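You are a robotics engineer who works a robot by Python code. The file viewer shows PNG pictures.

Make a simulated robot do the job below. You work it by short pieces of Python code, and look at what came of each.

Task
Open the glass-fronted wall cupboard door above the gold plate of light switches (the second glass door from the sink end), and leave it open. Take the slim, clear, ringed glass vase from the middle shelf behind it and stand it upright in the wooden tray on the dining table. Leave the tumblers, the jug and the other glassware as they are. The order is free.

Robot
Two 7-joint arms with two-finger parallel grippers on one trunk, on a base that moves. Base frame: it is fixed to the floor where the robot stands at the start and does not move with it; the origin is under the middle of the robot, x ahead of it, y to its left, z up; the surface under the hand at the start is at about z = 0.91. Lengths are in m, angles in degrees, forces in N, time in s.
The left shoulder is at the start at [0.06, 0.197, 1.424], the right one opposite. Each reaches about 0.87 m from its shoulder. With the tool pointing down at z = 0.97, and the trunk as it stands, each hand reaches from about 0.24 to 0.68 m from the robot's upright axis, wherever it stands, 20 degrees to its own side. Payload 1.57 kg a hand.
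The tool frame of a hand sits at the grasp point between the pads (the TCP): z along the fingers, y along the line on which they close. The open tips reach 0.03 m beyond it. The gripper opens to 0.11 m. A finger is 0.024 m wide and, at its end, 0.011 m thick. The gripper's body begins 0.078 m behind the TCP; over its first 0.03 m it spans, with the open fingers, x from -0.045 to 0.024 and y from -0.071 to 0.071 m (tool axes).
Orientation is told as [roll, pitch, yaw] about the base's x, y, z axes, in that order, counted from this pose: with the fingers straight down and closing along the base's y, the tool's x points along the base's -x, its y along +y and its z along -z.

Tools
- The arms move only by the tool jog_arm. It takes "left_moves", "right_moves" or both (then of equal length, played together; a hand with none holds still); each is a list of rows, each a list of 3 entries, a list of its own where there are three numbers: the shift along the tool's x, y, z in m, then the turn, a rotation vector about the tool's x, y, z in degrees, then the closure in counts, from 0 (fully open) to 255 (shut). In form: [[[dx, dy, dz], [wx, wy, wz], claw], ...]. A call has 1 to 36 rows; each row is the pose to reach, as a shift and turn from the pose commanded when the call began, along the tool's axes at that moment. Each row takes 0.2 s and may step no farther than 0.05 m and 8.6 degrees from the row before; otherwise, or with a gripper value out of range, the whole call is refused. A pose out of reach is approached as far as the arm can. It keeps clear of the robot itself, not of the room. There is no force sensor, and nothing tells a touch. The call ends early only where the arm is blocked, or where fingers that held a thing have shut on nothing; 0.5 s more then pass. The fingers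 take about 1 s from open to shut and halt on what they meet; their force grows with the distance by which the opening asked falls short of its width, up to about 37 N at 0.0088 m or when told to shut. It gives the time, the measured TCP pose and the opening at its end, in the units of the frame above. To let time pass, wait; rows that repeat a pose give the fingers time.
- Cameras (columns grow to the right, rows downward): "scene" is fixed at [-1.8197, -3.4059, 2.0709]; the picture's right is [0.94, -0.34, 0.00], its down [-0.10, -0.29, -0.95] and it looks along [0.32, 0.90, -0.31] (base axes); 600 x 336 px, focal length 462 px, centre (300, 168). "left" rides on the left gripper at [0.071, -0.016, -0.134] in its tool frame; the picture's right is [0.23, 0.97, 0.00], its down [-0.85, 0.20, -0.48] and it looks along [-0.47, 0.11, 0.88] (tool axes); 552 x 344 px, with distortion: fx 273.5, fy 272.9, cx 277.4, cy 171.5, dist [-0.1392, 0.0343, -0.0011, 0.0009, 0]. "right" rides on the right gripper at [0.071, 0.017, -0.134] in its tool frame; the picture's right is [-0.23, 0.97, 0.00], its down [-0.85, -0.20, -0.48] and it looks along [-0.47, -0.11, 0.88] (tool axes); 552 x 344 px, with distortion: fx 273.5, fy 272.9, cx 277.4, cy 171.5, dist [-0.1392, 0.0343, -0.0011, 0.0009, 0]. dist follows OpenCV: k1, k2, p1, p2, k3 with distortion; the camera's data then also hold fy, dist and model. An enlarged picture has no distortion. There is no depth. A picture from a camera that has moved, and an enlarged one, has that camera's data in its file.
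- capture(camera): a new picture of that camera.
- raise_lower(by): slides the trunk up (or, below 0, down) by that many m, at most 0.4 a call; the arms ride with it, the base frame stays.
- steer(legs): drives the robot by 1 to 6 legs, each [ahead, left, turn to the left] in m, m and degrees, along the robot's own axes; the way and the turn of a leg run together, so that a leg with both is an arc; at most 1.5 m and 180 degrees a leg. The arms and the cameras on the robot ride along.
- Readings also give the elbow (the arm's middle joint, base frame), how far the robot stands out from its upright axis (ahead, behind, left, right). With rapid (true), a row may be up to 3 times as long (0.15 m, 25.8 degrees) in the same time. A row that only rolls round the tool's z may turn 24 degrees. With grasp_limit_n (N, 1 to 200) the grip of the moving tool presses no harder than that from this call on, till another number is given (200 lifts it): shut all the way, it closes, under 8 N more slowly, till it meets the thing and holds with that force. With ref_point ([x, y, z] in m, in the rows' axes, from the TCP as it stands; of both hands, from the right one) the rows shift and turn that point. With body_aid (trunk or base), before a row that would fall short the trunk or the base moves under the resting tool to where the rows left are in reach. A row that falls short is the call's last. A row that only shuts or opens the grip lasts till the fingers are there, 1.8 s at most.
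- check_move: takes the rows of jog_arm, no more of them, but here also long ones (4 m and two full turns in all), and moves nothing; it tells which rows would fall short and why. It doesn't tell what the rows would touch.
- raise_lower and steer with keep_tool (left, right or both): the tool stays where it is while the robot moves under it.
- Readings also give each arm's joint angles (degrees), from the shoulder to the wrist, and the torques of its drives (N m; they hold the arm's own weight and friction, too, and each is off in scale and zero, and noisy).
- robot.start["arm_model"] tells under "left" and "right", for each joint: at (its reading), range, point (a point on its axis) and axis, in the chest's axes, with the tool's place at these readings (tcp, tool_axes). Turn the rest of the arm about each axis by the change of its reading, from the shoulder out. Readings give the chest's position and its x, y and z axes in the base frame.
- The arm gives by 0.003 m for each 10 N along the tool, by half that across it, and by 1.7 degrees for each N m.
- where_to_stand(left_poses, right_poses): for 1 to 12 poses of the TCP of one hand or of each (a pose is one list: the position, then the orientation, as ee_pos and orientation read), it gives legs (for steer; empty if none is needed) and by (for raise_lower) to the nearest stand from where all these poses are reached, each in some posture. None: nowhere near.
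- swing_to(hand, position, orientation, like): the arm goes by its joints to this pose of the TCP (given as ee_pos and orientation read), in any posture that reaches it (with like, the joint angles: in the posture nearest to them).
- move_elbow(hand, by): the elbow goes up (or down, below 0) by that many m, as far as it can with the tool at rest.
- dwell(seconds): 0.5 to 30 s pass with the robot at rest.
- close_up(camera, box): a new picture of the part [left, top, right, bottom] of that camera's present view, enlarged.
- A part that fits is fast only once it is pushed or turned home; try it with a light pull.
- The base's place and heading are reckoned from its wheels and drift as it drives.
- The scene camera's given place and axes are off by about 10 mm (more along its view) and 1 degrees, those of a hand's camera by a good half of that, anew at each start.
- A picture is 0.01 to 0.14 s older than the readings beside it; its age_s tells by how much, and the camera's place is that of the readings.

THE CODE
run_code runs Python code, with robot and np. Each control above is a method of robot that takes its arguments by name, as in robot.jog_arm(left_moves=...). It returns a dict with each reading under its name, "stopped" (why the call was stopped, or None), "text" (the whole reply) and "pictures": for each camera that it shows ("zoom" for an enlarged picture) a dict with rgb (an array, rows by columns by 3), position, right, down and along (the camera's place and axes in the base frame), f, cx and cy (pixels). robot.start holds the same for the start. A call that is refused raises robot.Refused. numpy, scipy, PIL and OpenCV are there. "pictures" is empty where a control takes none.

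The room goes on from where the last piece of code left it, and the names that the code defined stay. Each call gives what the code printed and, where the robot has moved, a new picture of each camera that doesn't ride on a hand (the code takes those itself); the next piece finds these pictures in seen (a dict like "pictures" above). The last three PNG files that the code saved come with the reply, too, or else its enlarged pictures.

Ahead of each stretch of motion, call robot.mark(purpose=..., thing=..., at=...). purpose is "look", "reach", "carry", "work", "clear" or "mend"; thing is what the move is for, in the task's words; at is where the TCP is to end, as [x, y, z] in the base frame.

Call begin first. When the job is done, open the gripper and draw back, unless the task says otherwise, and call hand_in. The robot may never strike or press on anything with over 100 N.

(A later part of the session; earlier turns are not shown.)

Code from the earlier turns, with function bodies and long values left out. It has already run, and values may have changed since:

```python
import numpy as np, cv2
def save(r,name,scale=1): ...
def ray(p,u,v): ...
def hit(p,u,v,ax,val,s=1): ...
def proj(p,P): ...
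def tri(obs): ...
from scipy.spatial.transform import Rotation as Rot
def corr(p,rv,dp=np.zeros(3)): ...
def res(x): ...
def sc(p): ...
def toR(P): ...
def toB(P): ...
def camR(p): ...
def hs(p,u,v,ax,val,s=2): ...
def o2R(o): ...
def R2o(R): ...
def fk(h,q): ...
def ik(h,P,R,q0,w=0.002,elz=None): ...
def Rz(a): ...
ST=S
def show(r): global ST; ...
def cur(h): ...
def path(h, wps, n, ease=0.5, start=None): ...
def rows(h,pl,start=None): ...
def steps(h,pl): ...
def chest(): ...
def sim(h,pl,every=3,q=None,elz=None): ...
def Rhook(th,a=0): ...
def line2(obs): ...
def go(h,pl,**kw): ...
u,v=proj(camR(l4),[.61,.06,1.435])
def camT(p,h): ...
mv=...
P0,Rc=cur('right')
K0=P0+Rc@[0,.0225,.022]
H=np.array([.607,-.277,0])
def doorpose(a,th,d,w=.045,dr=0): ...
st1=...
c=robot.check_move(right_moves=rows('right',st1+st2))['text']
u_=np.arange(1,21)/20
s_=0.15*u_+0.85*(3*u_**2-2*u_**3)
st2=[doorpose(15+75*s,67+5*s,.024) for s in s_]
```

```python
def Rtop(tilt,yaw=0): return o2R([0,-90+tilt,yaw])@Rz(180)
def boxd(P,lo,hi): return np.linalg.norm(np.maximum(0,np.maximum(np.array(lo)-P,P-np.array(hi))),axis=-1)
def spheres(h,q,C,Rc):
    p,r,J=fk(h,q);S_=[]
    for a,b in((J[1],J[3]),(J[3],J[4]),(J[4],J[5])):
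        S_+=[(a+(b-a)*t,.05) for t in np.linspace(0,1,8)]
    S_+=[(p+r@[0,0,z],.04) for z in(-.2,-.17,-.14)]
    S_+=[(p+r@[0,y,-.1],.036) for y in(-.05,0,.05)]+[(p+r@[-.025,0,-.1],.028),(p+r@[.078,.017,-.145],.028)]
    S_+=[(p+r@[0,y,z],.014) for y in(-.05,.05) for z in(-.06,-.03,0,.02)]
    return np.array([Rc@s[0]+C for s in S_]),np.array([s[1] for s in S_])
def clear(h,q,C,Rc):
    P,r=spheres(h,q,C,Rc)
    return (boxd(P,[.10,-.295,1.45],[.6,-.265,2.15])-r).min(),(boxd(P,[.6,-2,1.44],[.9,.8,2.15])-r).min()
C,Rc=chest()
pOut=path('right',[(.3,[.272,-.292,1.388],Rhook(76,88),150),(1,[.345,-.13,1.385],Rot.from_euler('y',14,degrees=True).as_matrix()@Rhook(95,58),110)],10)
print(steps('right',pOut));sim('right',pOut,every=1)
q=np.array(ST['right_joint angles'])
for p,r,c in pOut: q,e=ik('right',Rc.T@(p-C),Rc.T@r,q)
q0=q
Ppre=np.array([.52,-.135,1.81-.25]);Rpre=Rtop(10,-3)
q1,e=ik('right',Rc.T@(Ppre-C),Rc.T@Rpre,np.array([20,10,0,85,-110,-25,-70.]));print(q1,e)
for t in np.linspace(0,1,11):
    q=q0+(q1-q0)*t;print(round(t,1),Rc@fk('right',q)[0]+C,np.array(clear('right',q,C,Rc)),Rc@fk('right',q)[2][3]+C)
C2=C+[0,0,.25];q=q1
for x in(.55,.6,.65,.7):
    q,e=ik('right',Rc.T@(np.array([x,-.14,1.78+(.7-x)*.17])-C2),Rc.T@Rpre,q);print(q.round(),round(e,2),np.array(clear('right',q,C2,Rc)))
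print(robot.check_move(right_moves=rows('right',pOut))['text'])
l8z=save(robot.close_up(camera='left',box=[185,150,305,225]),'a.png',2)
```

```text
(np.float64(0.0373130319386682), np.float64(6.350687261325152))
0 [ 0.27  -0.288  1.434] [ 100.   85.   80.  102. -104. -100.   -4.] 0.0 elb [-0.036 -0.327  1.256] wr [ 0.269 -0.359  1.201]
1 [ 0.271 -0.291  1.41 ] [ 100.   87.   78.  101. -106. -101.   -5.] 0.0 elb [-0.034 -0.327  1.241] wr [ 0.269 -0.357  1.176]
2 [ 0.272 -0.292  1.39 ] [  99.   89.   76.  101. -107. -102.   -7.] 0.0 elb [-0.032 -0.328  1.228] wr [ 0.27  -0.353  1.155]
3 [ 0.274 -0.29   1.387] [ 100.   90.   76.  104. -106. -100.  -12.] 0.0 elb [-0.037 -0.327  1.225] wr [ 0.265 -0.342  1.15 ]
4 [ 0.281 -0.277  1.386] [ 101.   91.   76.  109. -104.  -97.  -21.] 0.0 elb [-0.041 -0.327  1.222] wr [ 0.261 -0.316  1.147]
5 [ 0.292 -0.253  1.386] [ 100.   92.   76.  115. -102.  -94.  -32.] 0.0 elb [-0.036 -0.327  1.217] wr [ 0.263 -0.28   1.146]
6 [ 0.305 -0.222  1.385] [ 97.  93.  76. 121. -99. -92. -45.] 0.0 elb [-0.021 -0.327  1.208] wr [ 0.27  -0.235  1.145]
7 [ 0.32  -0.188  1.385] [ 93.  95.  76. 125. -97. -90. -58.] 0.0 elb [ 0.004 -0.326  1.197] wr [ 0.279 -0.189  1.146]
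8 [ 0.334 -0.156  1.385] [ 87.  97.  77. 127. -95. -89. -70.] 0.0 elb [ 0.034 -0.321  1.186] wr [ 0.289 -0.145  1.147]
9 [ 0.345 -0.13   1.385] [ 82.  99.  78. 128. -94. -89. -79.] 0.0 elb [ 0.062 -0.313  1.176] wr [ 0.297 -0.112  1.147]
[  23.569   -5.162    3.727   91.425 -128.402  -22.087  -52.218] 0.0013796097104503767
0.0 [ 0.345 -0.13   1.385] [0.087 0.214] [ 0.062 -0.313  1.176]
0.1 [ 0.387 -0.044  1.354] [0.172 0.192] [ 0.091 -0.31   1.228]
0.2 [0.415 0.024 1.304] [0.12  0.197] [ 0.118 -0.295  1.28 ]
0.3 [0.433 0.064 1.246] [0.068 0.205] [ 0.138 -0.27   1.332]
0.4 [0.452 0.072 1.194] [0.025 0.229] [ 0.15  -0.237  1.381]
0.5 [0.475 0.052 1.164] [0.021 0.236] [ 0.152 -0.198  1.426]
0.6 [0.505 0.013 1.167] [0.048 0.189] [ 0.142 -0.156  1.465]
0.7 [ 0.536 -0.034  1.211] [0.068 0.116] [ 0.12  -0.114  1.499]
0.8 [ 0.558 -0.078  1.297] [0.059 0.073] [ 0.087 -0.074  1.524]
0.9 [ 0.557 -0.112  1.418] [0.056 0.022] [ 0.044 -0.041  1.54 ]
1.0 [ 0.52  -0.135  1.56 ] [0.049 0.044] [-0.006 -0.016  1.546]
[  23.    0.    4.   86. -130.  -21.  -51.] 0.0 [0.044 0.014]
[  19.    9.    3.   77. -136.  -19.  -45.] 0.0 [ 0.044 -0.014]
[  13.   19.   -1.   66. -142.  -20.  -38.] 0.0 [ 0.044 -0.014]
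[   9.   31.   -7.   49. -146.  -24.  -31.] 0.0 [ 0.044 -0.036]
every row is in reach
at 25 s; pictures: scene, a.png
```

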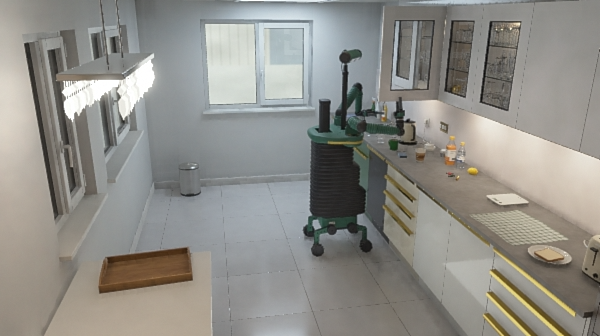

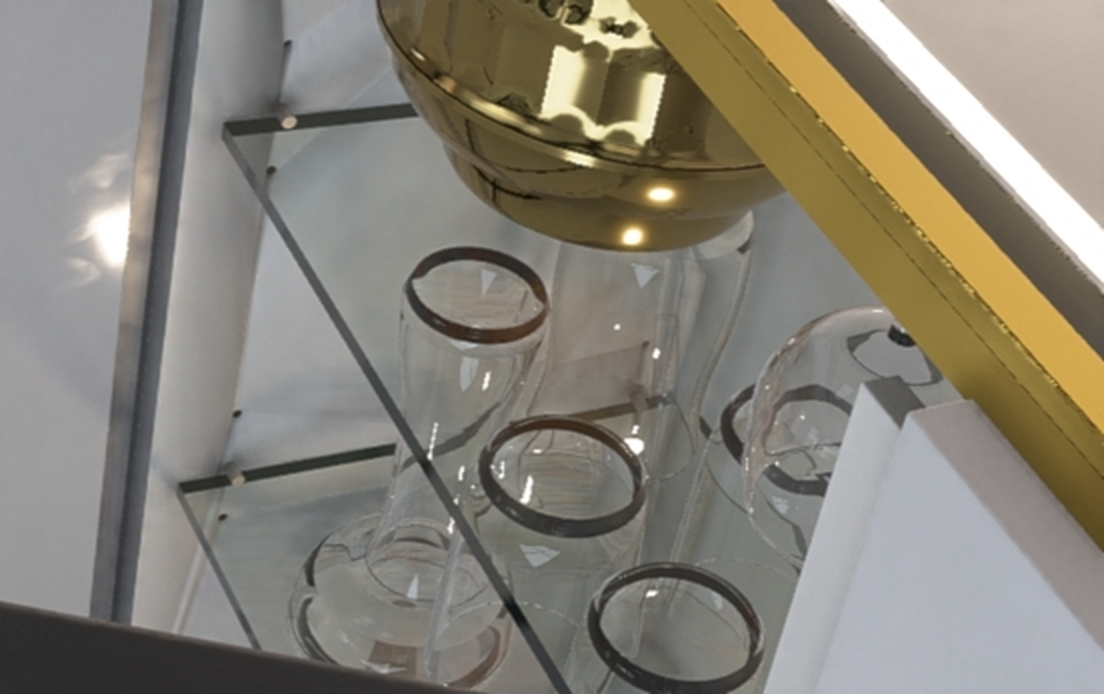

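```python
def Ry(a): return Rot.from_euler('y',a,degrees=True).as_matrix()
def simc(h,pl,q=None,C=None,every=2):
    C0,Rc=chest();C=C0 if C is None else C;q=np.array(ST[h+'_joint angles']) if q is None else np.array(q,float)
    for i,(p,r,c) in enumerate(pl):
        q,e=ik(h,Rc.T@(p-C),Rc.T@r,q);J=fk(h,q)[2]
        if i%every==0 or i==len(pl)-1: print(i,p,q.round(),round(e,2),'elb',Rc@J[3]+C,'wr',Rc@J[5]+C,np.array(clear(h,q,C,Rc)))
    return q
for sg in(1,-1):
    pA=path('right',[(.14,[.272,-.293,1.388],Rhook(75,90),150),(.45,[.37,-.16,1.385],Ry(22)@Rhook(90,90+sg*55),125),(.75,[.46,-.115,1.42],Ry(50)@Rhook(90,90+sg*122),90),(1,[.495,-.11,1.48],Rtop(-15,-3),70)],30,ease=.25)
    print(steps('right',pA));q=simc('right',pA)
    print(robot.check_move(right_moves=rows('right',pA))['text'])
    st=(pA[-1][0]+[0,0,.25],pA[-1][1])
    pB=path('right',[(.5,[.53,-.135,1.81],Rtop(10,-3),70),(1,[.695,-.14,1.78],Rtop(10,-3),70)],12,start=st)
    simc('right',pB,q=q,C=chest()[0]+[0,0,.25])
```

```text
(np.float64(0.025992156886581925), np.float64(8.993147434798814))
0 [ 0.27  -0.288  1.436] [ 100.   85.   81.  102. -104. -100.   -3.] 0.0 elb [-0.036 -0.326  1.257] wr [ 0.269 -0.36   1.204] [0.018 0.264]
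2 [ 0.271 -0.292  1.404] [  99.   88.   78.  101. -107. -102.   -4.] 0.0 elb [-0.032 -0.328  1.238] wr [ 0.27  -0.36   1.171] [0.028 0.281]
4 [ 0.272 -0.293  1.388] [  99.   90.   76.  101. -107. -103.   -4.] 0.0 elb [-0.03  -0.328  1.228] wr [ 0.271 -0.355  1.153] [0.037 0.291]
6 [ 0.282 -0.279  1.387] [  99.   89.   75.  108. -103. -100.    2.] 0.0 elb [-0.033 -0.328  1.23 ] wr [ 0.267 -0.32   1.148] [0.032 0.293]
8 [ 0.304 -0.244  1.386] [ 98.  88.  74. 116. -99. -96.   6.] 0.0 elb [-0.023 -0.328  1.232] wr [ 0.27  -0.268  1.146] [0.029 0.26 ]
10 [ 0.333 -0.202  1.385] [ 93.  88.  73. 123. -93. -92.   9.] 0.0 elb [-0.001 -0.328  1.233] wr [ 0.276 -0.212  1.149] [0.042 0.222]
12 [ 0.362 -0.167  1.385] [ 89.  88.  74. 127. -86. -87.  13.] 0.0 elb [ 0.022 -0.326  1.233] wr [ 0.279 -0.169  1.156] [0.075 0.187]
14 [ 0.386 -0.149  1.386] [ 87.  89.  77. 131. -78. -83.  22.] 0.0 elb [ 0.036 -0.324  1.232] wr [ 0.278 -0.139  1.169] [0.102 0.16 ]
16 [ 0.411 -0.135  1.393] [ 85.  89.  81. 133. -68. -78.  32.] 0.0 elb [ 0.046 -0.322  1.232] wr [ 0.277 -0.117  1.191] [0.122 0.134]
18 [ 0.435 -0.123  1.404] [ 84.  89.  87. 135. -57. -71.  43.] 0.0 elb [ 0.051 -0.321  1.236] wr [ 0.276 -0.107  1.22 ] [0.118 0.112]
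20 [ 0.454 -0.116  1.415] [ 85.  89.  93. 135. -46. -61.  54.] 0.0 elb [ 0.047 -0.322  1.241] wr [ 0.275 -0.11   1.251] [0.111 0.096]
22 [ 0.467 -0.114  1.427] [ 84.  89. 100. 135. -32. -58.  61.] 0.0 elb [ 0.051 -0.321  1.247] wr [ 0.272 -0.105  1.283] [0.097 0.084]
24 [ 0.479 -0.112  1.441] [ 82.  87. 107. 135. -15. -58.  65.] 0.0 elb [ 0.062 -0.318  1.259] wr [ 0.268 -0.093  1.321] [0.089 0.074]
26 [ 0.487 -0.111  1.457] [ 80.  86. 114. 132.   1. -57.  70.] 0.0 elb [ 0.068 -0.315  1.272] wr [ 0.265 -0.09   1.361] [0.081 0.07 ]
28 [ 0.493 -0.11   1.472] [ 79.  84. 120. 129.  16. -56.  73.] 0.0 elb [ 0.071 -0.312  1.285] wr [ 0.262 -0.094  1.399] [0.063 0.069]
29 [ 0.495 -0.11   1.48 ] [ 79.  83. 123. 127.  23. -55.  75.] 0.0 elb [ 0.072 -0.311  1.291] wr [ 0.261 -0.098  1.417] [0.052 0.069]
every row is in reach
0 [ 0.495 -0.114  1.744] [ 80.  79. 125. 124.  30. -54.  72.] 0.0 elb [ 0.065 -0.308  1.561] wr [ 0.258 -0.101  1.691] [-0.05   0.068]
2 [ 0.502 -0.123  1.778] [ 81.  70. 130. 114.  51. -53.  62.] 0.0 elb [ 0.056 -0.293  1.609] wr [ 0.26  -0.111  1.758] [-0.049  0.062]
4 [ 0.519 -0.132  1.806] [ 77.  63. 131.  98.  70. -56.  47.] 0.0 elb [ 0.072 -0.269  1.645] wr [ 0.277 -0.12   1.826] [-0.042  0.045]
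6 [ 0.548 -0.137  1.81 ] [ 70.  60. 128.  86.  76. -59.  39.] 0.0 elb [ 0.099 -0.249  1.659] wr [ 0.309 -0.124  1.852] [-0.034  0.016]
8 [ 0.608 -0.139  1.803] [ 59.  60. 121.  74.  74. -55.  34.] 0.0 elb [ 0.142 -0.225  1.656] wr [ 0.369 -0.127  1.845] [-0.01  -0.014]
10 [ 0.672 -0.14   1.788] [ 47.  61. 115.  58.  72. -51.  27.] 0.0 elb [ 0.189 -0.189  1.646] wr [ 0.433 -0.127  1.83 ] [ 0.022 -0.014]
11 [ 0.695 -0.14   1.78 ] [ 42.  62. 114.  51.  72. -49.  23.] 0.0 elb [ 0.206 -0.172  1.641] wr [ 0.456 -0.128  1.822] [ 0.034 -0.035]
(np.float64(0.025992156886581925), np.float64(8.99314743479882))
0 [ 0.27  -0.288  1.436] [ 100.   85.   81.  102. -104. -100.   -3.] 0.0 elb [-0.036 -0.326  1.257] wr [ 0.269 -0.36   1.204] [0.018 0.264]
2 [ 0.271 -0.292  1.404] [  99.   88.   78.  101. -107. -102.   -4.] 0.0 elb [-0.032 -0.328  1.238] wr [ 0.27  -0.36   1.171] [0.028 0.281]
4 [ 0.272 -0.293  1.388] [  99.   90.   76.  101. -107. -103.   -6.] 0.0 elb [-0.03  -0.328  1.228] wr [ 0.271 -0.356  1.153] [0.037 0.291]
6 [ 0.282 -0.279  1.387] [ 101.   89.   75.  107. -106.  -97.  -20.] 0.0 elb [-0.045 -0.327  1.231] wr [ 0.257 -0.336  1.152] [0.027 0.296]
8 [ 0.304 -0.244  1.386] [ 101.   89.   75.  115. -103.  -90.  -39.] 0.0 elb [-0.044 -0.327  1.23 ] wr [ 0.255 -0.29   1.152] [0.018 0.263]
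10 [ 0.333 -0.202  1.385] [ 98.  91.  76. 123. -98. -84. -62.] 0.0 elb [-0.025 -0.328  1.222] wr [ 0.263 -0.231  1.154] [0.028 0.224]
12 [ 0.362 -0.167  1.385] [ 92.  93.  77. 127. -90. -80. -87.] 0.0 elb [ 0.008 -0.326  1.21 ] wr [ 0.275 -0.175  1.158] [0.06  0.188]
14 [ 0.386 -0.149  1.386] [  90.   91.   78.  129.  -83.  -77. -106.] 0.0 elb [ 0.021 -0.326  1.222] wr [ 0.278 -0.159  1.169] [0.085 0.16 ]
16 [ 0.411 -0.135  1.393] [  89.   85.   79.  130.  -74.  -73. -124.] 0.0 elb [ 0.026 -0.325  1.253] wr [ 0.277 -0.152  1.191] [0.112 0.134]
18 [ 0.435 -0.123  1.404] [  87.   78.   82.  132.  -62.  -71. -142.] 0.0 elb [ 0.033 -0.319  1.293] wr [ 0.276 -0.139  1.22 ] [0.119 0.112]
20 [ 0.454 -0.116  1.415] [  86.   69.   84.  134.  -47.  -72. -159.] 0.0 elb [ 0.038 -0.305  1.34 ] wr [ 0.275 -0.122  1.251] [0.072 0.096]
22 [ 0.467 -0.114  1.427] [  88.   57.   86.  134.  -35.  -70. -169.] 0.0 elb [ 0.028 -0.277  1.4  ] wr [ 0.271 -0.119  1.284] [0.019 0.085]
24 [ 0.479 -0.112  1.441] [  93.   38.   87.  133.  -27.  -67. -169.] 0.0 elb [ 0.011 -0.212  1.476] wr [ 0.266 -0.12   1.323] [0.018 0.076]
26 [ 0.487 -0.111  1.457] [ 102.   22.   93.  131.  -20.  -60. -169.] 0.0 elb [-0.004 -0.137  1.522] wr [ 0.263 -0.114  1.363] [0.076 0.074]
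28 [ 0.493 -0.11   1.472] [ 126.   10.  114.  128.  -17.  -51. -169.] 0.16 elb [-0.012 -0.068  1.542] wr [ 0.262 -0.105  1.399] [0.072 0.073]
29 [ 0.495 -0.11   1.48 ] [ 126.    7.  111.  125.  -20.  -49. -169.] 1.78 elb [-0.002 -0.055  1.544] wr [ 0.273 -0.112  1.408] [0.064 0.06 ]
every row is in reach
0 [ 0.495 -0.114  1.744] [ 126.   11.  113.  121.  -23.  -41. -169.] 2.25 elb [-0.015 -0.071  1.791] wr [ 0.274 -0.12   1.684] [0.058 0.056]
2 [ 0.502 -0.123  1.778] [ 126.   19.  119.  110.  -28.  -16. -169.] 1.93 elb [-0.038 -0.101  1.784] wr [ 0.271 -0.129  1.759] [0.049 0.052]
4 [ 0.519 -0.132  1.806] [ 122.   18.  120.   98.  -27.    6. -169.] 0.0 elb [-0.031 -0.1    1.784] wr [ 0.277 -0.12   1.826] [0.052 0.045]
6 [ 0.548 -0.137  1.81 ] [  98.   19.  101.   86.  -30.   17. -169.] 0.0 elb [ 0.006 -0.114  1.78 ] wr [ 0.309 -0.124  1.852] [0.048 0.016]
8 [ 0.608 -0.139  1.803] [  67.   24.   75.   74.  -39.   20. -164.] 0.0 elb [ 0.068 -0.125  1.765] wr [ 0.369 -0.126  1.845] [ 0.045 -0.014]
10 [ 0.672 -0.14   1.788] [  46.   34.   63.   58.  -48.   24. -163.] 0.0 elb [ 0.137 -0.131  1.732] wr [ 0.433 -0.127  1.83 ] [ 0.044 -0.014]
11 [ 0.695 -0.14   1.78 ] [  40.   39.   61.   51.  -50.   26. -164.] 0.0 elb [ 0.163 -0.128  1.716] wr [ 0.456 -0.127  1.822] [ 0.044 -0.035]
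at 25 s; pictures: scene
```

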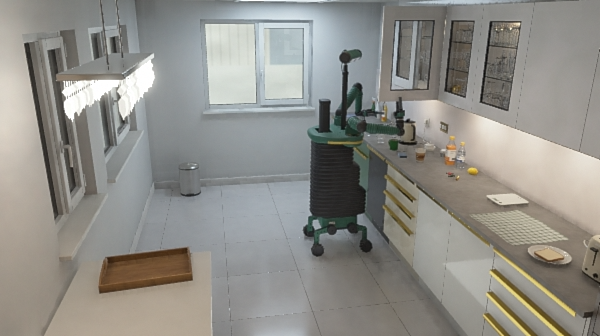

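```python
pA=path('right',[(.2,[.272,-.293,1.385],Rhook(76,89),150),(.6,[.385,-.15,1.385],Ry(30)@Rhook(88,70),115),(1,[.48,-.085,1.44],o2R([0,-106,10])@Rz(-45),70)],20,ease=.3)
print(steps('right',pA));q=simc('right',pA)
print(robot.check_move(right_moves=rows('right',pA))['text'])
C,Rc=chest();p,r_,_=pA[-1]
for z in np.arange(1.28,1.56,.03):
    q,e=ik('right',Rc.T@(p-C),Rc.T@r_,q,elz=z-C[2]);print(q.round(),round(e,2),Rc@fk('right',q)[2][3]+C,np.array(clear('right',q,C,Rc)))
st=(pA[-1][0]+[0,0,.25],pA[-1][1])
pB=path('right',[(.7,[.53,-.135,1.81],Rtop(10,-1),70),(1,[.695,-.14,1.78],Rtop(10,-1),70)],26,start=st)
q=simc('right',pB,q=q,C=chest()[0]+[0,0,.25])
```

```text
(np.float64(0.03439094026885699), np.float64(6.561111519369039))
0 [ 0.27  -0.288  1.435] [ 100.   85.   80.  102. -104. -100.   -4.] 0.0 elb [-0.036 -0.327  1.257] wr [ 0.269 -0.359  1.203] [0.018 0.265]
2 [ 0.271 -0.292  1.399] [  99.   88.   77.  101. -107. -102.   -5.] 0.0 elb [-0.032 -0.328  1.235] wr [ 0.27  -0.357  1.165] [0.03  0.285]
4 [ 0.273 -0.292  1.385] [ 100.   90.   75.  103. -107. -101.   -8.] 0.0 elb [-0.036 -0.327  1.227] wr [ 0.265 -0.349  1.149] [0.039 0.296]
6 [ 0.294 -0.264  1.385] [ 102.   88.   74.  112. -103.  -93.  -18.] 0.0 elb [-0.049 -0.326  1.238] wr [ 0.25  -0.311  1.151] [0.024 0.287]
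8 [ 0.332 -0.212  1.385] [100.  86.  74. 123. -96. -85. -35.] 0.0 elb [-0.035 -0.327  1.244] wr [ 0.252 -0.245  1.158] [0.023 0.243]
10 [ 0.373 -0.162  1.385] [ 94.  86.  75. 130. -83. -79. -54.] 0.0 elb [-0.002 -0.328  1.247] wr [ 0.26  -0.177  1.17 ] [0.054 0.197]
12 [ 0.403 -0.135  1.387] [ 92.  81.  78. 135. -70. -73. -64.] 0.0 elb [ 0.007 -0.325  1.277] wr [ 0.254 -0.153  1.196] [0.078 0.165]
14 [ 0.429 -0.113  1.399] [ 94.  71.  84. 138. -55. -65. -68.] 0.0 elb [-0.    -0.312  1.332] wr [ 0.246 -0.145  1.242] [0.09  0.138]
16 [ 0.453 -0.098  1.415] [ 97.  60.  92. 137. -39. -56. -70.] 0.0 elb [-0.011 -0.285  1.392] wr [ 0.244 -0.136  1.296] [0.032 0.115]
18 [ 0.472 -0.088  1.432] [101.  49. 100. 134. -27. -45. -69.] 0.0 elb [-0.025 -0.249  1.442] wr [ 0.247 -0.128  1.349] [0.003 0.096]
19 [ 0.48  -0.085  1.44 ] [103.  45. 103. 132. -23. -40. -68.] 0.0 elb [-0.03  -0.231  1.46 ] wr [ 0.25  -0.125  1.373] [0.011 0.088]
every row is in reach
[  88.   84.  116.  132.   15.  -36. -138.] 0.0 [ 0.026 -0.322  1.281] [0.07  0.088]
[  91.   79.  113.  132.   10.  -35. -128.] 0.0 [ 0.013 -0.318  1.309] [0.056 0.088]
[  93.   73.  111.  132.    3.  -34. -117.] 0.0 [ 0.001 -0.309  1.339] [0.039 0.088]
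[  96.   66.  109.  132.   -4.  -34. -105.] 0.0 [-0.01  -0.297  1.369] [0.019 0.088]
[ 98.  60. 107. 132. -11. -35. -93.] 0.0 [-0.019 -0.281  1.399] [0.003 0.088]
[100.  53. 105. 132. -17. -37. -81.] 0.0 [-0.026 -0.259  1.429] [-0.001  0.088]
[103.  45. 103. 132. -23. -40. -68.] 0.0 [-0.03  -0.231  1.459] [0.011 0.088]
[106.  36. 101. 132. -28. -44. -56.] 0.0 [-0.031 -0.195  1.489] [0.035 0.088]
[110.  24. 100. 132. -33. -50. -42.] 0.0 [-0.025 -0.143  1.519] [0.07  0.088]
[125.   7. 106. 132. -35. -60. -24.] 0.0 [-0.001 -0.056  1.543] [0.091 0.088]
0 [ 0.48  -0.087  1.698] [126.  10. 107. 130. -38. -56. -28.] 0.0 elb [-0.012 -0.069  1.792] wr [ 0.25  -0.131  1.634] [0.08  0.083]
2 [ 0.481 -0.093  1.716] [126.  17. 109. 127. -45. -46. -36.] 0.0 elb [-0.033 -0.098  1.785] wr [ 0.249 -0.144  1.662] [0.058 0.082]
4 [ 0.482 -0.1    1.736] [126.  22. 112. 121. -54. -36. -43.] 0.0 elb [-0.048 -0.117  1.777] wr [ 0.25  -0.157  1.695] [0.037 0.08 ]
6 [ 0.485 -0.107  1.756] [126.  24. 114. 115. -69. -27. -43.] 0.0 elb [-0.055 -0.126  1.773] wr [ 0.251 -0.167  1.732] [0.019 0.077]
8 [ 0.49  -0.114  1.775] [126.  23. 115. 108. -90. -22. -37.] 0.0 elb [-0.053 -0.123  1.775] wr [ 0.254 -0.173  1.77 ] [0.01  0.073]
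10 [ 0.497 -0.121  1.79 ] [ 126.   21.  115.  101. -113.  -21.  -29.] 0.0 elb [-0.045 -0.112  1.779] wr [ 0.259 -0.171  1.803] [0.013 0.066]
12 [ 0.506 -0.127  1.801] [ 126.   17.  115.   96. -130.  -21.  -27.] 0.0 elb [-0.034 -0.096  1.785] wr [ 0.267 -0.163  1.829] [0.027 0.059]
14 [ 0.516 -0.132  1.808] [ 126.   13.  115.   92. -141.  -21.  -31.] 0.0 elb [-0.021 -0.079  1.79 ] wr [ 0.277 -0.15   1.846] [0.043 0.049]
16 [ 0.528 -0.135  1.81 ] [ 126.    9.  114.   89. -149.  -19.  -38.] 0.0 elb [-0.008 -0.062  1.793] wr [ 0.289 -0.133  1.852] [0.045 0.037]
18 [ 0.552 -0.137  1.808] [  97.    8.   87.   85. -152.  -18.  -37.] 0.0 elb [ 0.015 -0.066  1.791] wr [ 0.313 -0.133  1.85 ] [0.044 0.013]
20 [ 0.595 -0.139  1.801] [  59.   13.   52.   77. -161.  -17.  -29.] 0.0 elb [ 0.056 -0.079  1.782] wr [ 0.356 -0.134  1.843] [ 0.042 -0.014]
22 [ 0.641 -0.14   1.793] [  35.   19.   28.   67. -161.  -18.  -28.] 0.0 elb [ 0.103 -0.079  1.767] wr [ 0.402 -0.135  1.835] [ 0.041 -0.014]
24 [ 0.68  -0.14   1.784] [  24.   27.   17.   56. -161.  -21.  -27.] 0.0 elb [ 0.146 -0.077  1.746] wr [ 0.441 -0.136  1.826] [ 0.041 -0.018]
25 [ 0.695 -0.14   1.78 ] [  21.   30.   14.   50. -161.  -22.  -26.] 0.0 elb [ 0.163 -0.076  1.734] wr [ 0.456 -0.136  1.822] [ 0.041 -0.033]
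at 25 s; pictures: scene
```

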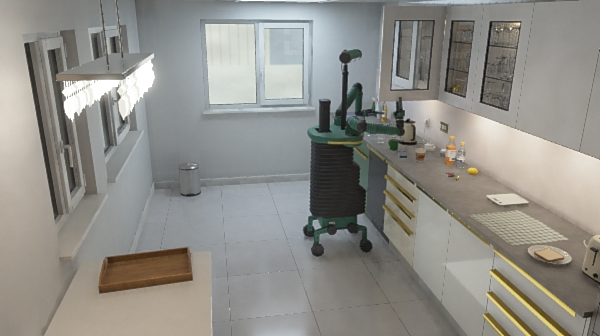

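```python
C,Rc=chest()
for W in [(.28,0.0,1.33),(.28,.05,1.33),(.31,0.0,1.33),(.31,.04,1.33),(.33,.02,1.28),(.30,.08,1.33),(.22,-.05,1.3)]:
    r_=o2R([0,-115,-5])@Rz(-45);p=np.array(W)+r_[:,2]*.243;q=np.array([70,85,100,130,0,-50,-130.]);m=[]
    for z in np.arange(1.28,1.56,.03):
        q,e=ik('right',Rc.T@(p-C),Rc.T@r_,q,elz=z-C[2]);m.append(clear('right',q,C,Rc))
    print(W,p,np.min(m,0),q.round())
```

```text
(0.28, 0.0, 1.33) [ 0.499 -0.019  1.433] [-0.011  0.058] [ 49.   9.  55. 134.   6. -75. -58.]
(0.28, 0.05, 1.33) [0.499 0.031 1.433] [0.011 0.058] [ 34.  10.  50. 132.  15. -77. -64.]
(0.31, 0.0, 1.33) [ 0.529 -0.019  1.433] [-0.002  0.032] [ 29.  12.  35. 127.   6. -73. -57.]
(0.31, 0.04, 1.33) [0.529 0.021 1.433] [0.015 0.032] [ 19.  12.  32. 127.  13. -75. -62.]
(0.33, 0.02, 1.28) [0.549 0.001 1.383] [0.022 0.039] [ -2.  20.   5. 125.  10. -81. -53.]
(0.3, 0.08, 1.33) [0.519 0.061 1.433] [0.034 0.04 ] [ 12.  12.  32. 127.  19. -77. -66.]
(0.22, -0.05, 1.3) [ 0.439 -0.069  1.403] [0.007 0.111] [ 70.   7.  64. 144.  -4. -82. -49.]
at 25 s; pictures: none, as the robot has not moved
```

```python
r_=o2R([0,-115,-12])@Rz(-40);p=np.array([.295,.10,1.30])+r_[:,2]*.243
pA=path('right',[(.2,[.272,-.293,1.385],Rhook(76,89),150),(.55,[.375,-.14,1.375],Ry(22)@Rhook(92,70),115),(1,p,r_,70)],20,ease=.3)
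print(steps('right',pA));q=simc('right',pA)
print(robot.check_move(right_moves=rows('right',pA))['text'])
for z in np.arange(1.28,1.54,.03):
    q,e=ik('right',Rc.T@(p-C),Rc.T@r_,q,elz=z-C[2]);print(q.round(),round(e,2),Rc@fk('right',q)[2][3]+C,np.array(clear('right',q,C,Rc)))
st=(pA[-1][0]+[0,0,.25],pA[-1][1])
pB=path('right',[(.7,[.53,-.135,1.81],Rtop(10,0),70),(1,[.695,-.14,1.78],Rtop(10,0),70)],26,start=st)
q=simc('right',pB,q=q,C=chest()[0]+[0,0,.25])
```

```text
(np.float64(0.039404050782760505), np.float64(6.6800116267338865))
0 [ 0.27  -0.288  1.435] [ 100.   85.   80.  102. -104. -100.   -4.] 0.0 elb [-0.036 -0.327  1.257] wr [ 0.269 -0.359  1.203] [0.018 0.265]
2 [ 0.271 -0.292  1.401] [  99.   88.   77.  101. -107. -102.   -5.] 0.0 elb [-0.032 -0.328  1.235] wr [ 0.27  -0.357  1.166] [0.03  0.284]
4 [ 0.273 -0.292  1.384] [ 100.   90.   75.  103. -107. -101.   -8.] 0.0 elb [-0.035 -0.327  1.225] wr [ 0.266 -0.347  1.147] [0.04  0.296]
6 [ 0.296 -0.259  1.379] [ 100.   90.   74.  113. -103.  -94.  -22.] 0.0 elb [-0.039 -0.327  1.225] wr [ 0.259 -0.297  1.142] [0.03  0.285]
8 [ 0.337 -0.197  1.376] [ 95.  91.  74. 123. -96. -87. -43.] 0.0 elb [-0.008 -0.328  1.216] wr [ 0.272 -0.212  1.142] [0.039 0.238]
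10 [ 0.377 -0.137  1.375] [ 85.  94.  76. 129. -85. -84. -66.] 0.0 elb [ 0.046 -0.321  1.202] wr [ 0.286 -0.129  1.15 ] [0.082 0.191]
12 [ 0.411 -0.088  1.377] [ 79.  92.  78. 135. -70. -81. -85.] 0.0 elb [ 0.079 -0.314  1.218] wr [ 0.278 -0.078  1.174] [0.125 0.154]
14 [ 0.443 -0.041  1.383] [  69.   88.   84.  137.  -51.  -83. -103.] 0.0 elb [ 0.126 -0.295  1.24 ] wr [ 0.276 -0.024  1.207] [0.16  0.121]
16 [0.473 0.001 1.39 ] [  59.   84.   90.  136.  -33.  -88. -118.] 0.0 elb [ 0.175 -0.263  1.264] wr [0.28  0.029 1.245] [0.136 0.093]
18 [0.499 0.038 1.399] [  49.   81.   95.  131.  -18.  -94. -128.] 0.0 elb [ 0.213 -0.224  1.287] wr [0.289 0.078 1.283] [0.118 0.071]
19 [0.51  0.054 1.403] [  44.   79.   97.  128.  -12.  -96. -132.] 0.0 elb [ 0.228 -0.204  1.296] wr [0.295 0.1   1.3  ] [0.116 0.063]
every row is in reach
[  44.   83.   99.  128.  -14.  -95. -135.] 0.0 [ 0.231 -0.204  1.279] [0.131 0.063]
[  44.   77.   96.  128.  -10.  -96. -129.] 0.0 [ 0.225 -0.203  1.309] [0.104 0.063]
[  45.   71.   93.  128.   -7.  -97. -123.] 0.0 [ 0.217 -0.199  1.339] [0.079 0.063]
[  45.   64.   90.  128.   -3.  -98. -117.] 0.0 [ 0.207 -0.191  1.369] [0.06  0.063]
[  45.   58.   87.  128.    1.  -98. -110.] 0.0 [ 0.196 -0.178  1.399] [0.051 0.063]
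[  44.   50.   83.  128.    6.  -97. -103.] 0.0 [ 0.183 -0.16   1.429] [0.057 0.063]
[ 42.  42.  77. 128.  11. -96. -94.] 0.0 [ 0.167 -0.135  1.459] [0.08  0.063]
[ 37.  32.  68. 128.  17. -94. -84.] 0.0 [ 0.147 -0.098  1.489] [0.117 0.063]
[ 20.  21.  46. 128.  24. -89. -71.] 0.0 [ 0.119 -0.038  1.516] [0.177 0.063]
0 [0.51  0.045 1.662] [ 22.  17.  45. 129.  22. -85. -73.] 0.0 elb [ 0.102 -0.037  1.773] wr [0.294 0.085 1.56 ] [0.178 0.037]
2 [0.511 0.021 1.685] [ 27.   9.  42. 130.  16. -75. -75.] 0.0 elb [ 0.064 -0.03   1.786] wr [0.29  0.046 1.586] [0.187 0.037]
4 [ 0.511 -0.007  1.711] [ 33.   2.  37. 129.   5. -63. -77.] 0.0 elb [ 0.029 -0.018  1.793] wr [0.286 0.001 1.619] [0.166 0.038]
6 [ 0.512 -0.036  1.737] [ 38.  -4.  31. 126. -11. -52. -76.] 0.0 elb [ 0.005 -0.007  1.796] wr [ 0.282 -0.046  1.659] [0.118 0.039]
8 [ 0.514 -0.066  1.762] [ 42.  -6.  26. 120. -30. -44. -74.] 0.0 elb [-0.005 -0.002  1.796] wr [ 0.279 -0.089  1.704] [0.078 0.04 ]
10 [ 0.516 -0.092  1.782] [ 44.  -7.  23. 111. -52. -38. -71.] 0.0 elb [-0.006 -0.004  1.796] wr [ 0.278 -0.122  1.749] [0.053 0.041]
12 [ 0.52  -0.113  1.797] [ 46.  -6.  22. 103. -74. -34. -67.] 0.0 elb [-0.002 -0.009  1.796] wr [ 0.279 -0.142  1.792] [0.045 0.041]
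14 [ 0.524 -0.127  1.807] [ 47.  -4.  22.  95. -96. -30. -64.] 0.0 elb [ 0.003 -0.014  1.796] wr [ 0.283 -0.147  1.826] [0.047 0.04 ]
16 [ 0.529 -0.135  1.81 ] [  48.   -3.   25.   89. -118.  -27.  -60.] 0.0 elb [ 0.008 -0.017  1.796] wr [ 0.29  -0.137  1.85 ] [0.043 0.037]
18 [ 0.549 -0.137  1.808] [  46.    1.   27.   85. -125.  -24.  -56.] 0.0 elb [ 0.022 -0.031  1.794] wr [ 0.31  -0.137  1.85 ] [0.042 0.017]
20 [ 0.592 -0.139  1.802] [  40.    9.   25.   77. -137.  -21.  -47.] 0.0 elb [ 0.058 -0.056  1.785] wr [ 0.352 -0.139  1.844] [ 0.04  -0.014]
22 [ 0.639 -0.14   1.793] [  30.   18.   19.   67. -148.  -20.  -38.] 0.0 elb [ 0.104 -0.07   1.768] wr [ 0.4   -0.14   1.835] [ 0.039 -0.014]
24 [ 0.68  -0.14   1.784] [  23.   27.   14.   55. -154.  -22.  -33.] 0.0 elb [ 0.147 -0.075  1.745] wr [ 0.44  -0.14   1.826] [ 0.039 -0.017]
25 [ 0.695 -0.14   1.78 ] [  20.   31.   12.   50. -155.  -23.  -31.] 0.0 elb [ 0.164 -0.075  1.734] wr [ 0.456 -0.14   1.822] [ 0.039 -0.033]
at 25 s; pictures: scene
```

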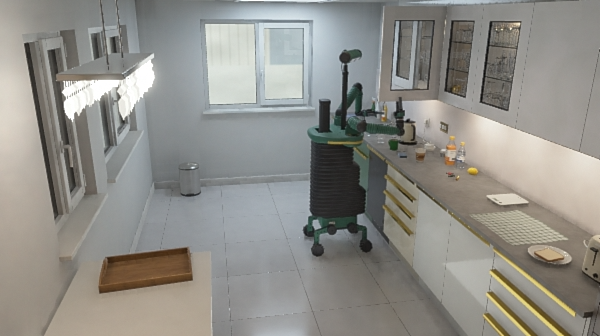

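```python
robot.mark(purpose='clear',thing='glass-fronted wall cupboard door',at=toB(pA[-1][0]).tolist())
r=go('right',pA)
r9=save(robot.capture(camera='right'),'r.png',2)
l9=save(robot.capture(camera='left'),'l.png',2)
s9=save(robot.close_up(camera='scene',box=[320,0,500,170]),'a.png',2)
```

```text
t 30.5 stopped None base [-0.0345, 0.1942, -11.0] chestR [-0.069  0.182  1.234] travel [-0.729, 0.261] out [0.632, 0.319, 0.519, 0.449]
left R [0.374 0.437 1.2  ] [-179.9  -84.6  122.2] w 0.1099 q [31.4, 39.9, -17.7, 120.7, -96.3, -109.9, 18.9] elb [0.178 0.504 1.453] tq [0.15, -17.62, -0.09, -4.01, 0.54, -0.76, 0.08]
right R [0.51  0.053 1.402] [-126.2  -43.7  104.7] w 0.0798 q [43.4, 86.0, 100.7, 128.8, -16.3, -94.6, -138.8] elb [ 0.232 -0.204  1.263] tq [-0.11, -11.02, 7.2, -0.03, -1.11, 0.07, 0.01]
at 30 s; pictures: scene, r.png, l.png, a.png
```

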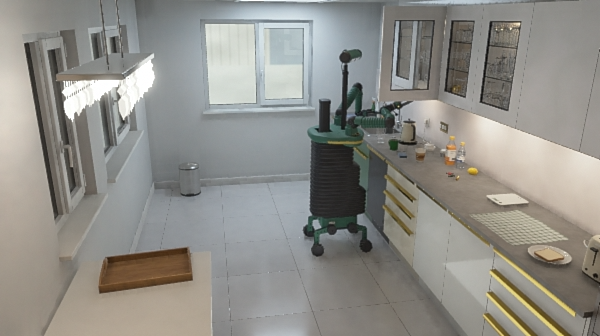

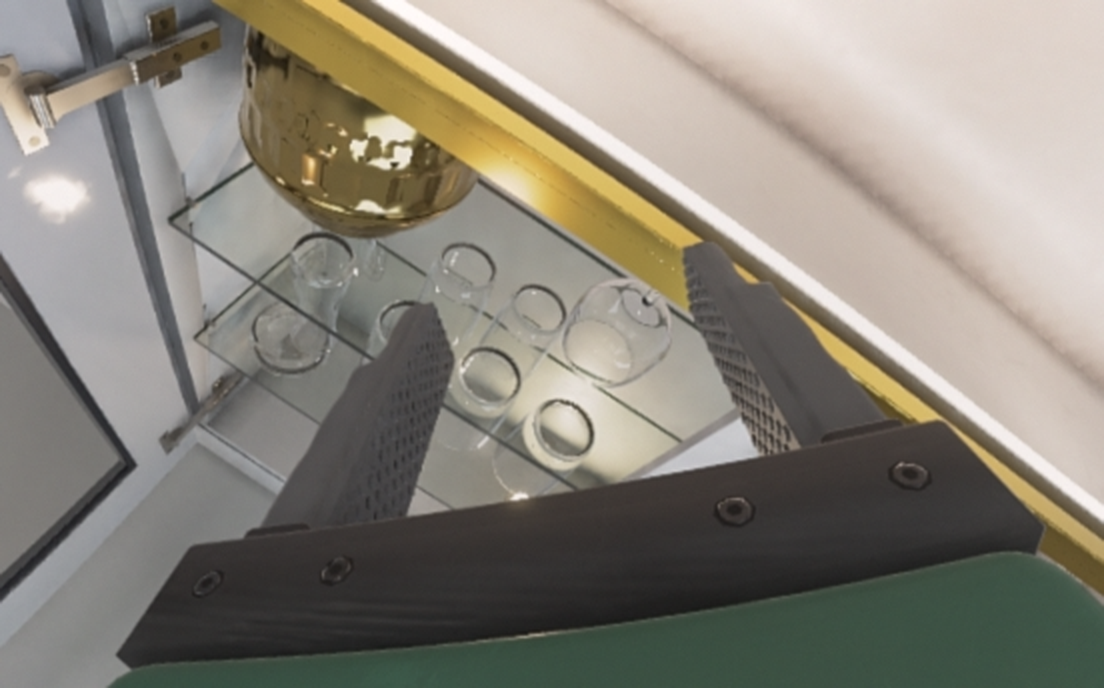

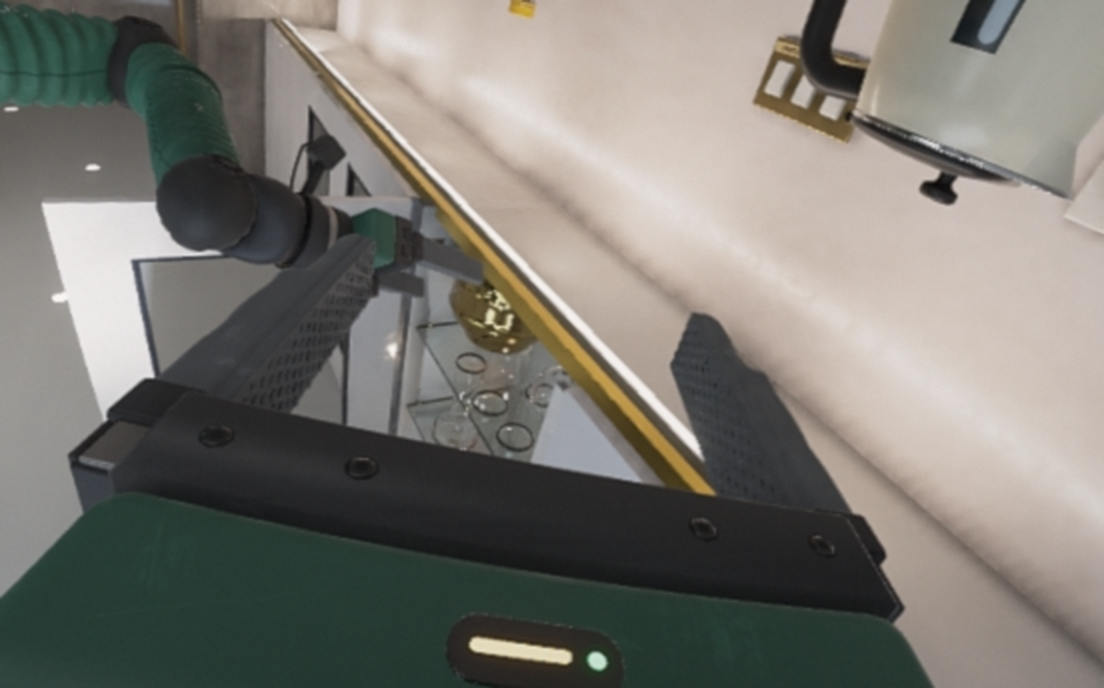

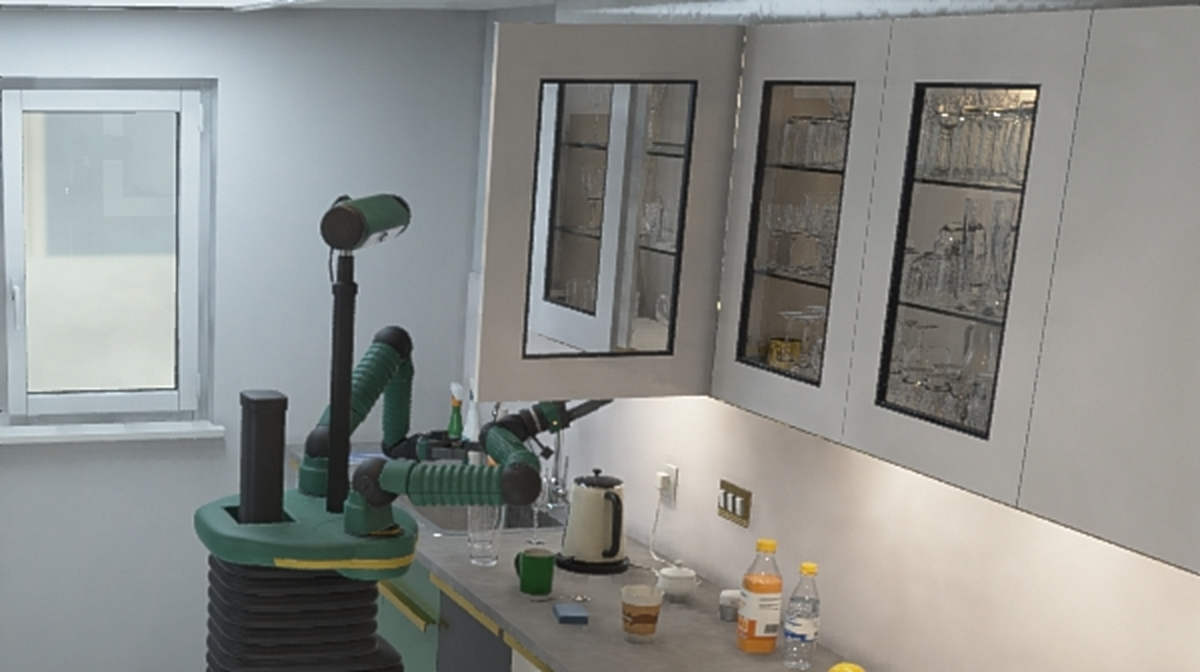

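```python
r9z=save(robot.close_up(camera='right',box=[80,95,250,201]),'a.png',2)
robot.mark(purpose='reach',thing='slim, clear, ringed glass vase',at=toB([.51,.053,1.65]).tolist())
r=show(robot.move_elbow(hand='right',by=0.255))
if toR(r['right_elbow'])[1]>-.13 and not r['stopped']:
    r=show(robot.raise_lower(by=0.25))
r10=save(robot.capture(camera='right'),'r.png',2)
l10=save(robot.capture(camera='left'),'l.png',2)
```

```text
t 32.6 stopped None base [-0.0346, 0.1942, -11.0] chestR [-0.068  0.183  1.232] travel [-0.729, 0.261] out [0.633, 0.319, 0.52, 0.306]
left R [0.373 0.438 1.201] [-179.7  -84.6  121.8] w 0.1099 q [31.4, 39.6, -17.7, 120.7, -96.2, -109.9, 19.2] elb [0.178 0.501 1.451] tq [-0.3, -17.84, -0.11, -3.76, 0.58, -0.75, 0.04]
right R [0.509 0.053 1.404] [-126.3  -43.6  104.9] w 0.0798 q [28.7, 23.5, 56.1, 128.6, 21.5, -91.0, -75.2] elb [ 0.128 -0.058  1.512] tq [0.51, -9.26, 1.72, -5.64, -0.69, -1.03, -0.04]
t 36.2 stopped None base [-0.0346, 0.1942, -11.0] chestR [-0.068  0.182  1.482] travel [-0.979, 0.011] out [0.633, 0.319, 0.521, 0.305]
left R [0.373 0.439 1.451] [-179.6  -84.6  121.7] w 0.1099 q [31.4, 39.8, -17.8, 120.6, -96.3, -110.0, 19.0] elb [0.178 0.503 1.7  ] tq [-0.12, -17.93, -0.04, -3.3, 0.51, -0.81, 0.09]
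right R [0.51  0.054 1.651] [-126.2  -43.8  104.7] w 0.0798 q [28.2, 23.2, 55.7, 128.7, 21.8, -91.0, -75.1] elb [ 0.128 -0.057  1.763] tq [0.46, -9.41, 1.53, -5.59, -0.71, -1.07, -0.02]
at 36 s; pictures: scene, a.png, r.png, l.png
```

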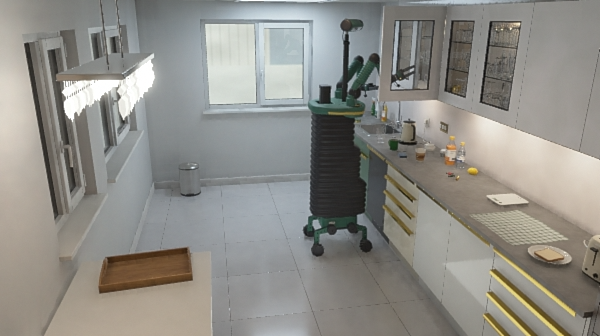

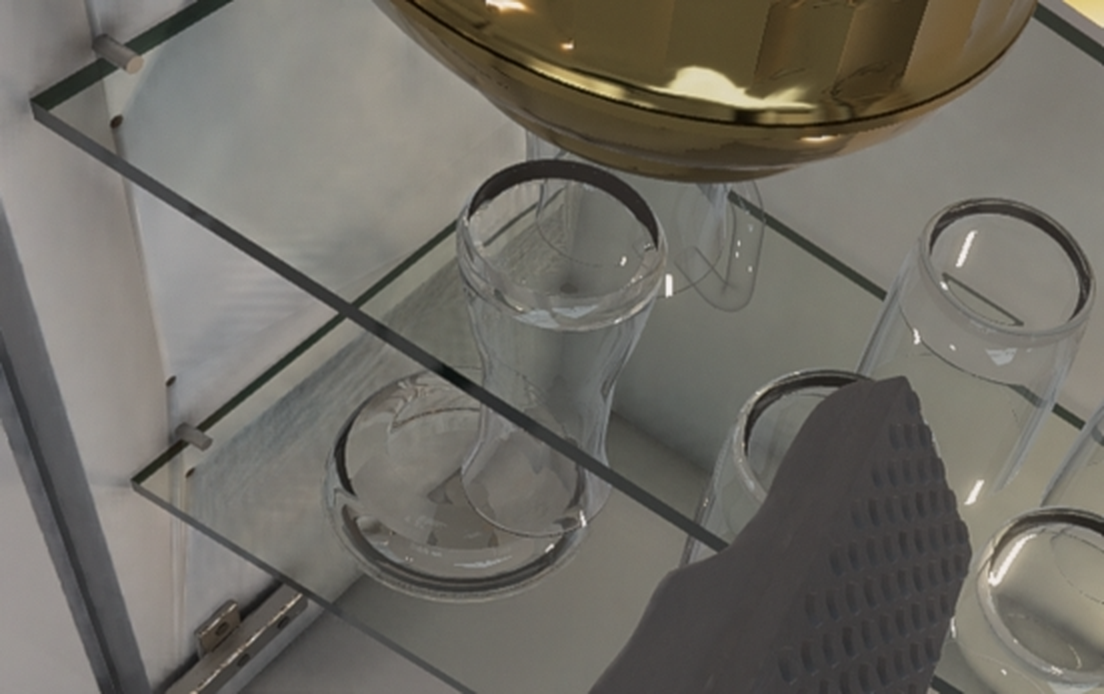

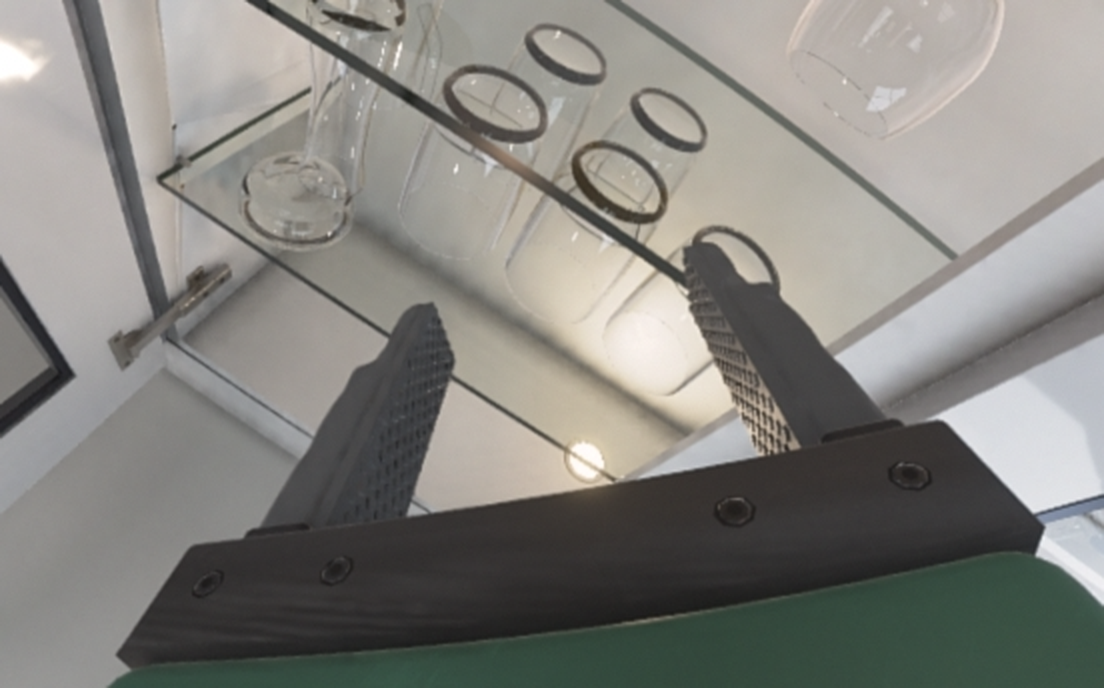

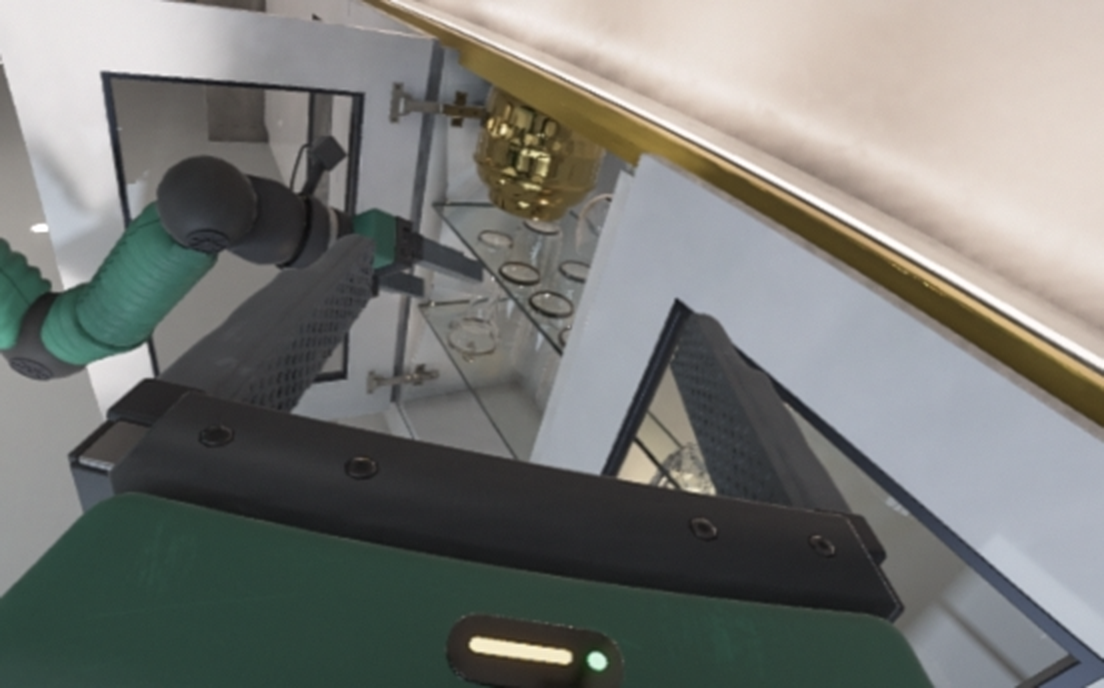

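```python
r10z=save(robot.close_up(camera='right',box=[60,0,280,137]),'a.png',2)
pB=path('right',[(1,[.52,-.125,1.785],Rtop(-2,0),70)],21,ease=.45)
print(steps('right',pB));q=simc('right',pB)
c=robot.check_move(right_moves=rows('right',pB))['text'];print(c)
```

```text
(np.float64(0.013065152759193248), np.float64(8.055109148434529))
0 [0.51  0.049 1.655] [ 29.  22.  54. 129.  20. -89. -77.] 0.0 elb [ 0.12  -0.055  1.763] wr [0.294 0.091 1.551] [0.16  0.037]
2 [0.511 0.035 1.665] [ 32.  17.  52. 130.  17. -83. -82.] 0.0 elb [ 0.098 -0.05   1.773] wr [0.293 0.068 1.561] [0.165 0.036]
4 [0.512 0.019 1.677] [ 35.  12.  49. 131.  12. -76. -88.] 0.0 elb [ 0.072 -0.041  1.783] wr [0.291 0.039 1.577] [0.175 0.035]
6 [0.513 0.    1.691] [ 39.   6.  45. 131.   6. -68. -93.] 0.0 elb [ 0.047 -0.029  1.79 ] wr [0.289 0.007 1.597] [0.165 0.035]
8 [ 0.514 -0.02   1.706] [ 43.   1.  41. 129.  -3. -60. -98.] 0.0 elb [ 0.025 -0.016  1.793] wr [ 0.286 -0.024  1.623] [0.135 0.036]
10 [ 0.515 -0.041  1.722] [  46.   -3.   38.  126.  -13.  -52. -103.] 0.0 elb [ 0.01  -0.005  1.795] wr [ 0.283 -0.053  1.652] [0.112 0.038]
12 [ 0.516 -0.061  1.737] [  49.   -6.   35.  123.  -24.  -45. -107.] 0.0 elb [0.001 0.003 1.795] wr [ 0.28  -0.077  1.683] [0.097 0.04 ]
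14 [ 0.517 -0.081  1.752] [  51.   -7.   33.  118.  -35.  -39. -110.] 0.0 elb [-0.004  0.007  1.795] wr [ 0.278 -0.096  1.713] [0.09  0.042]
16 [ 0.518 -0.099  1.765] [  53.   -8.   32.  114.  -46.  -34. -113.] 0.0 elb [-0.006  0.008  1.795] wr [ 0.277 -0.11   1.739] [0.079 0.044]
18 [ 0.519 -0.114  1.776] [  54.   -8.   31.  110.  -55.  -31. -114.] 0.0 elb [-0.005  0.008  1.795] wr [ 0.277 -0.119  1.761] [0.064 0.045]
20 [ 0.52  -0.125  1.785] [  55.   -8.   30.  107.  -62.  -28. -116.] 0.0 elb [-0.004  0.007  1.795] wr [ 0.277 -0.125  1.776] [0.054 0.046]
every row is in reach
at 36 s; pictures: scene, a.png
```

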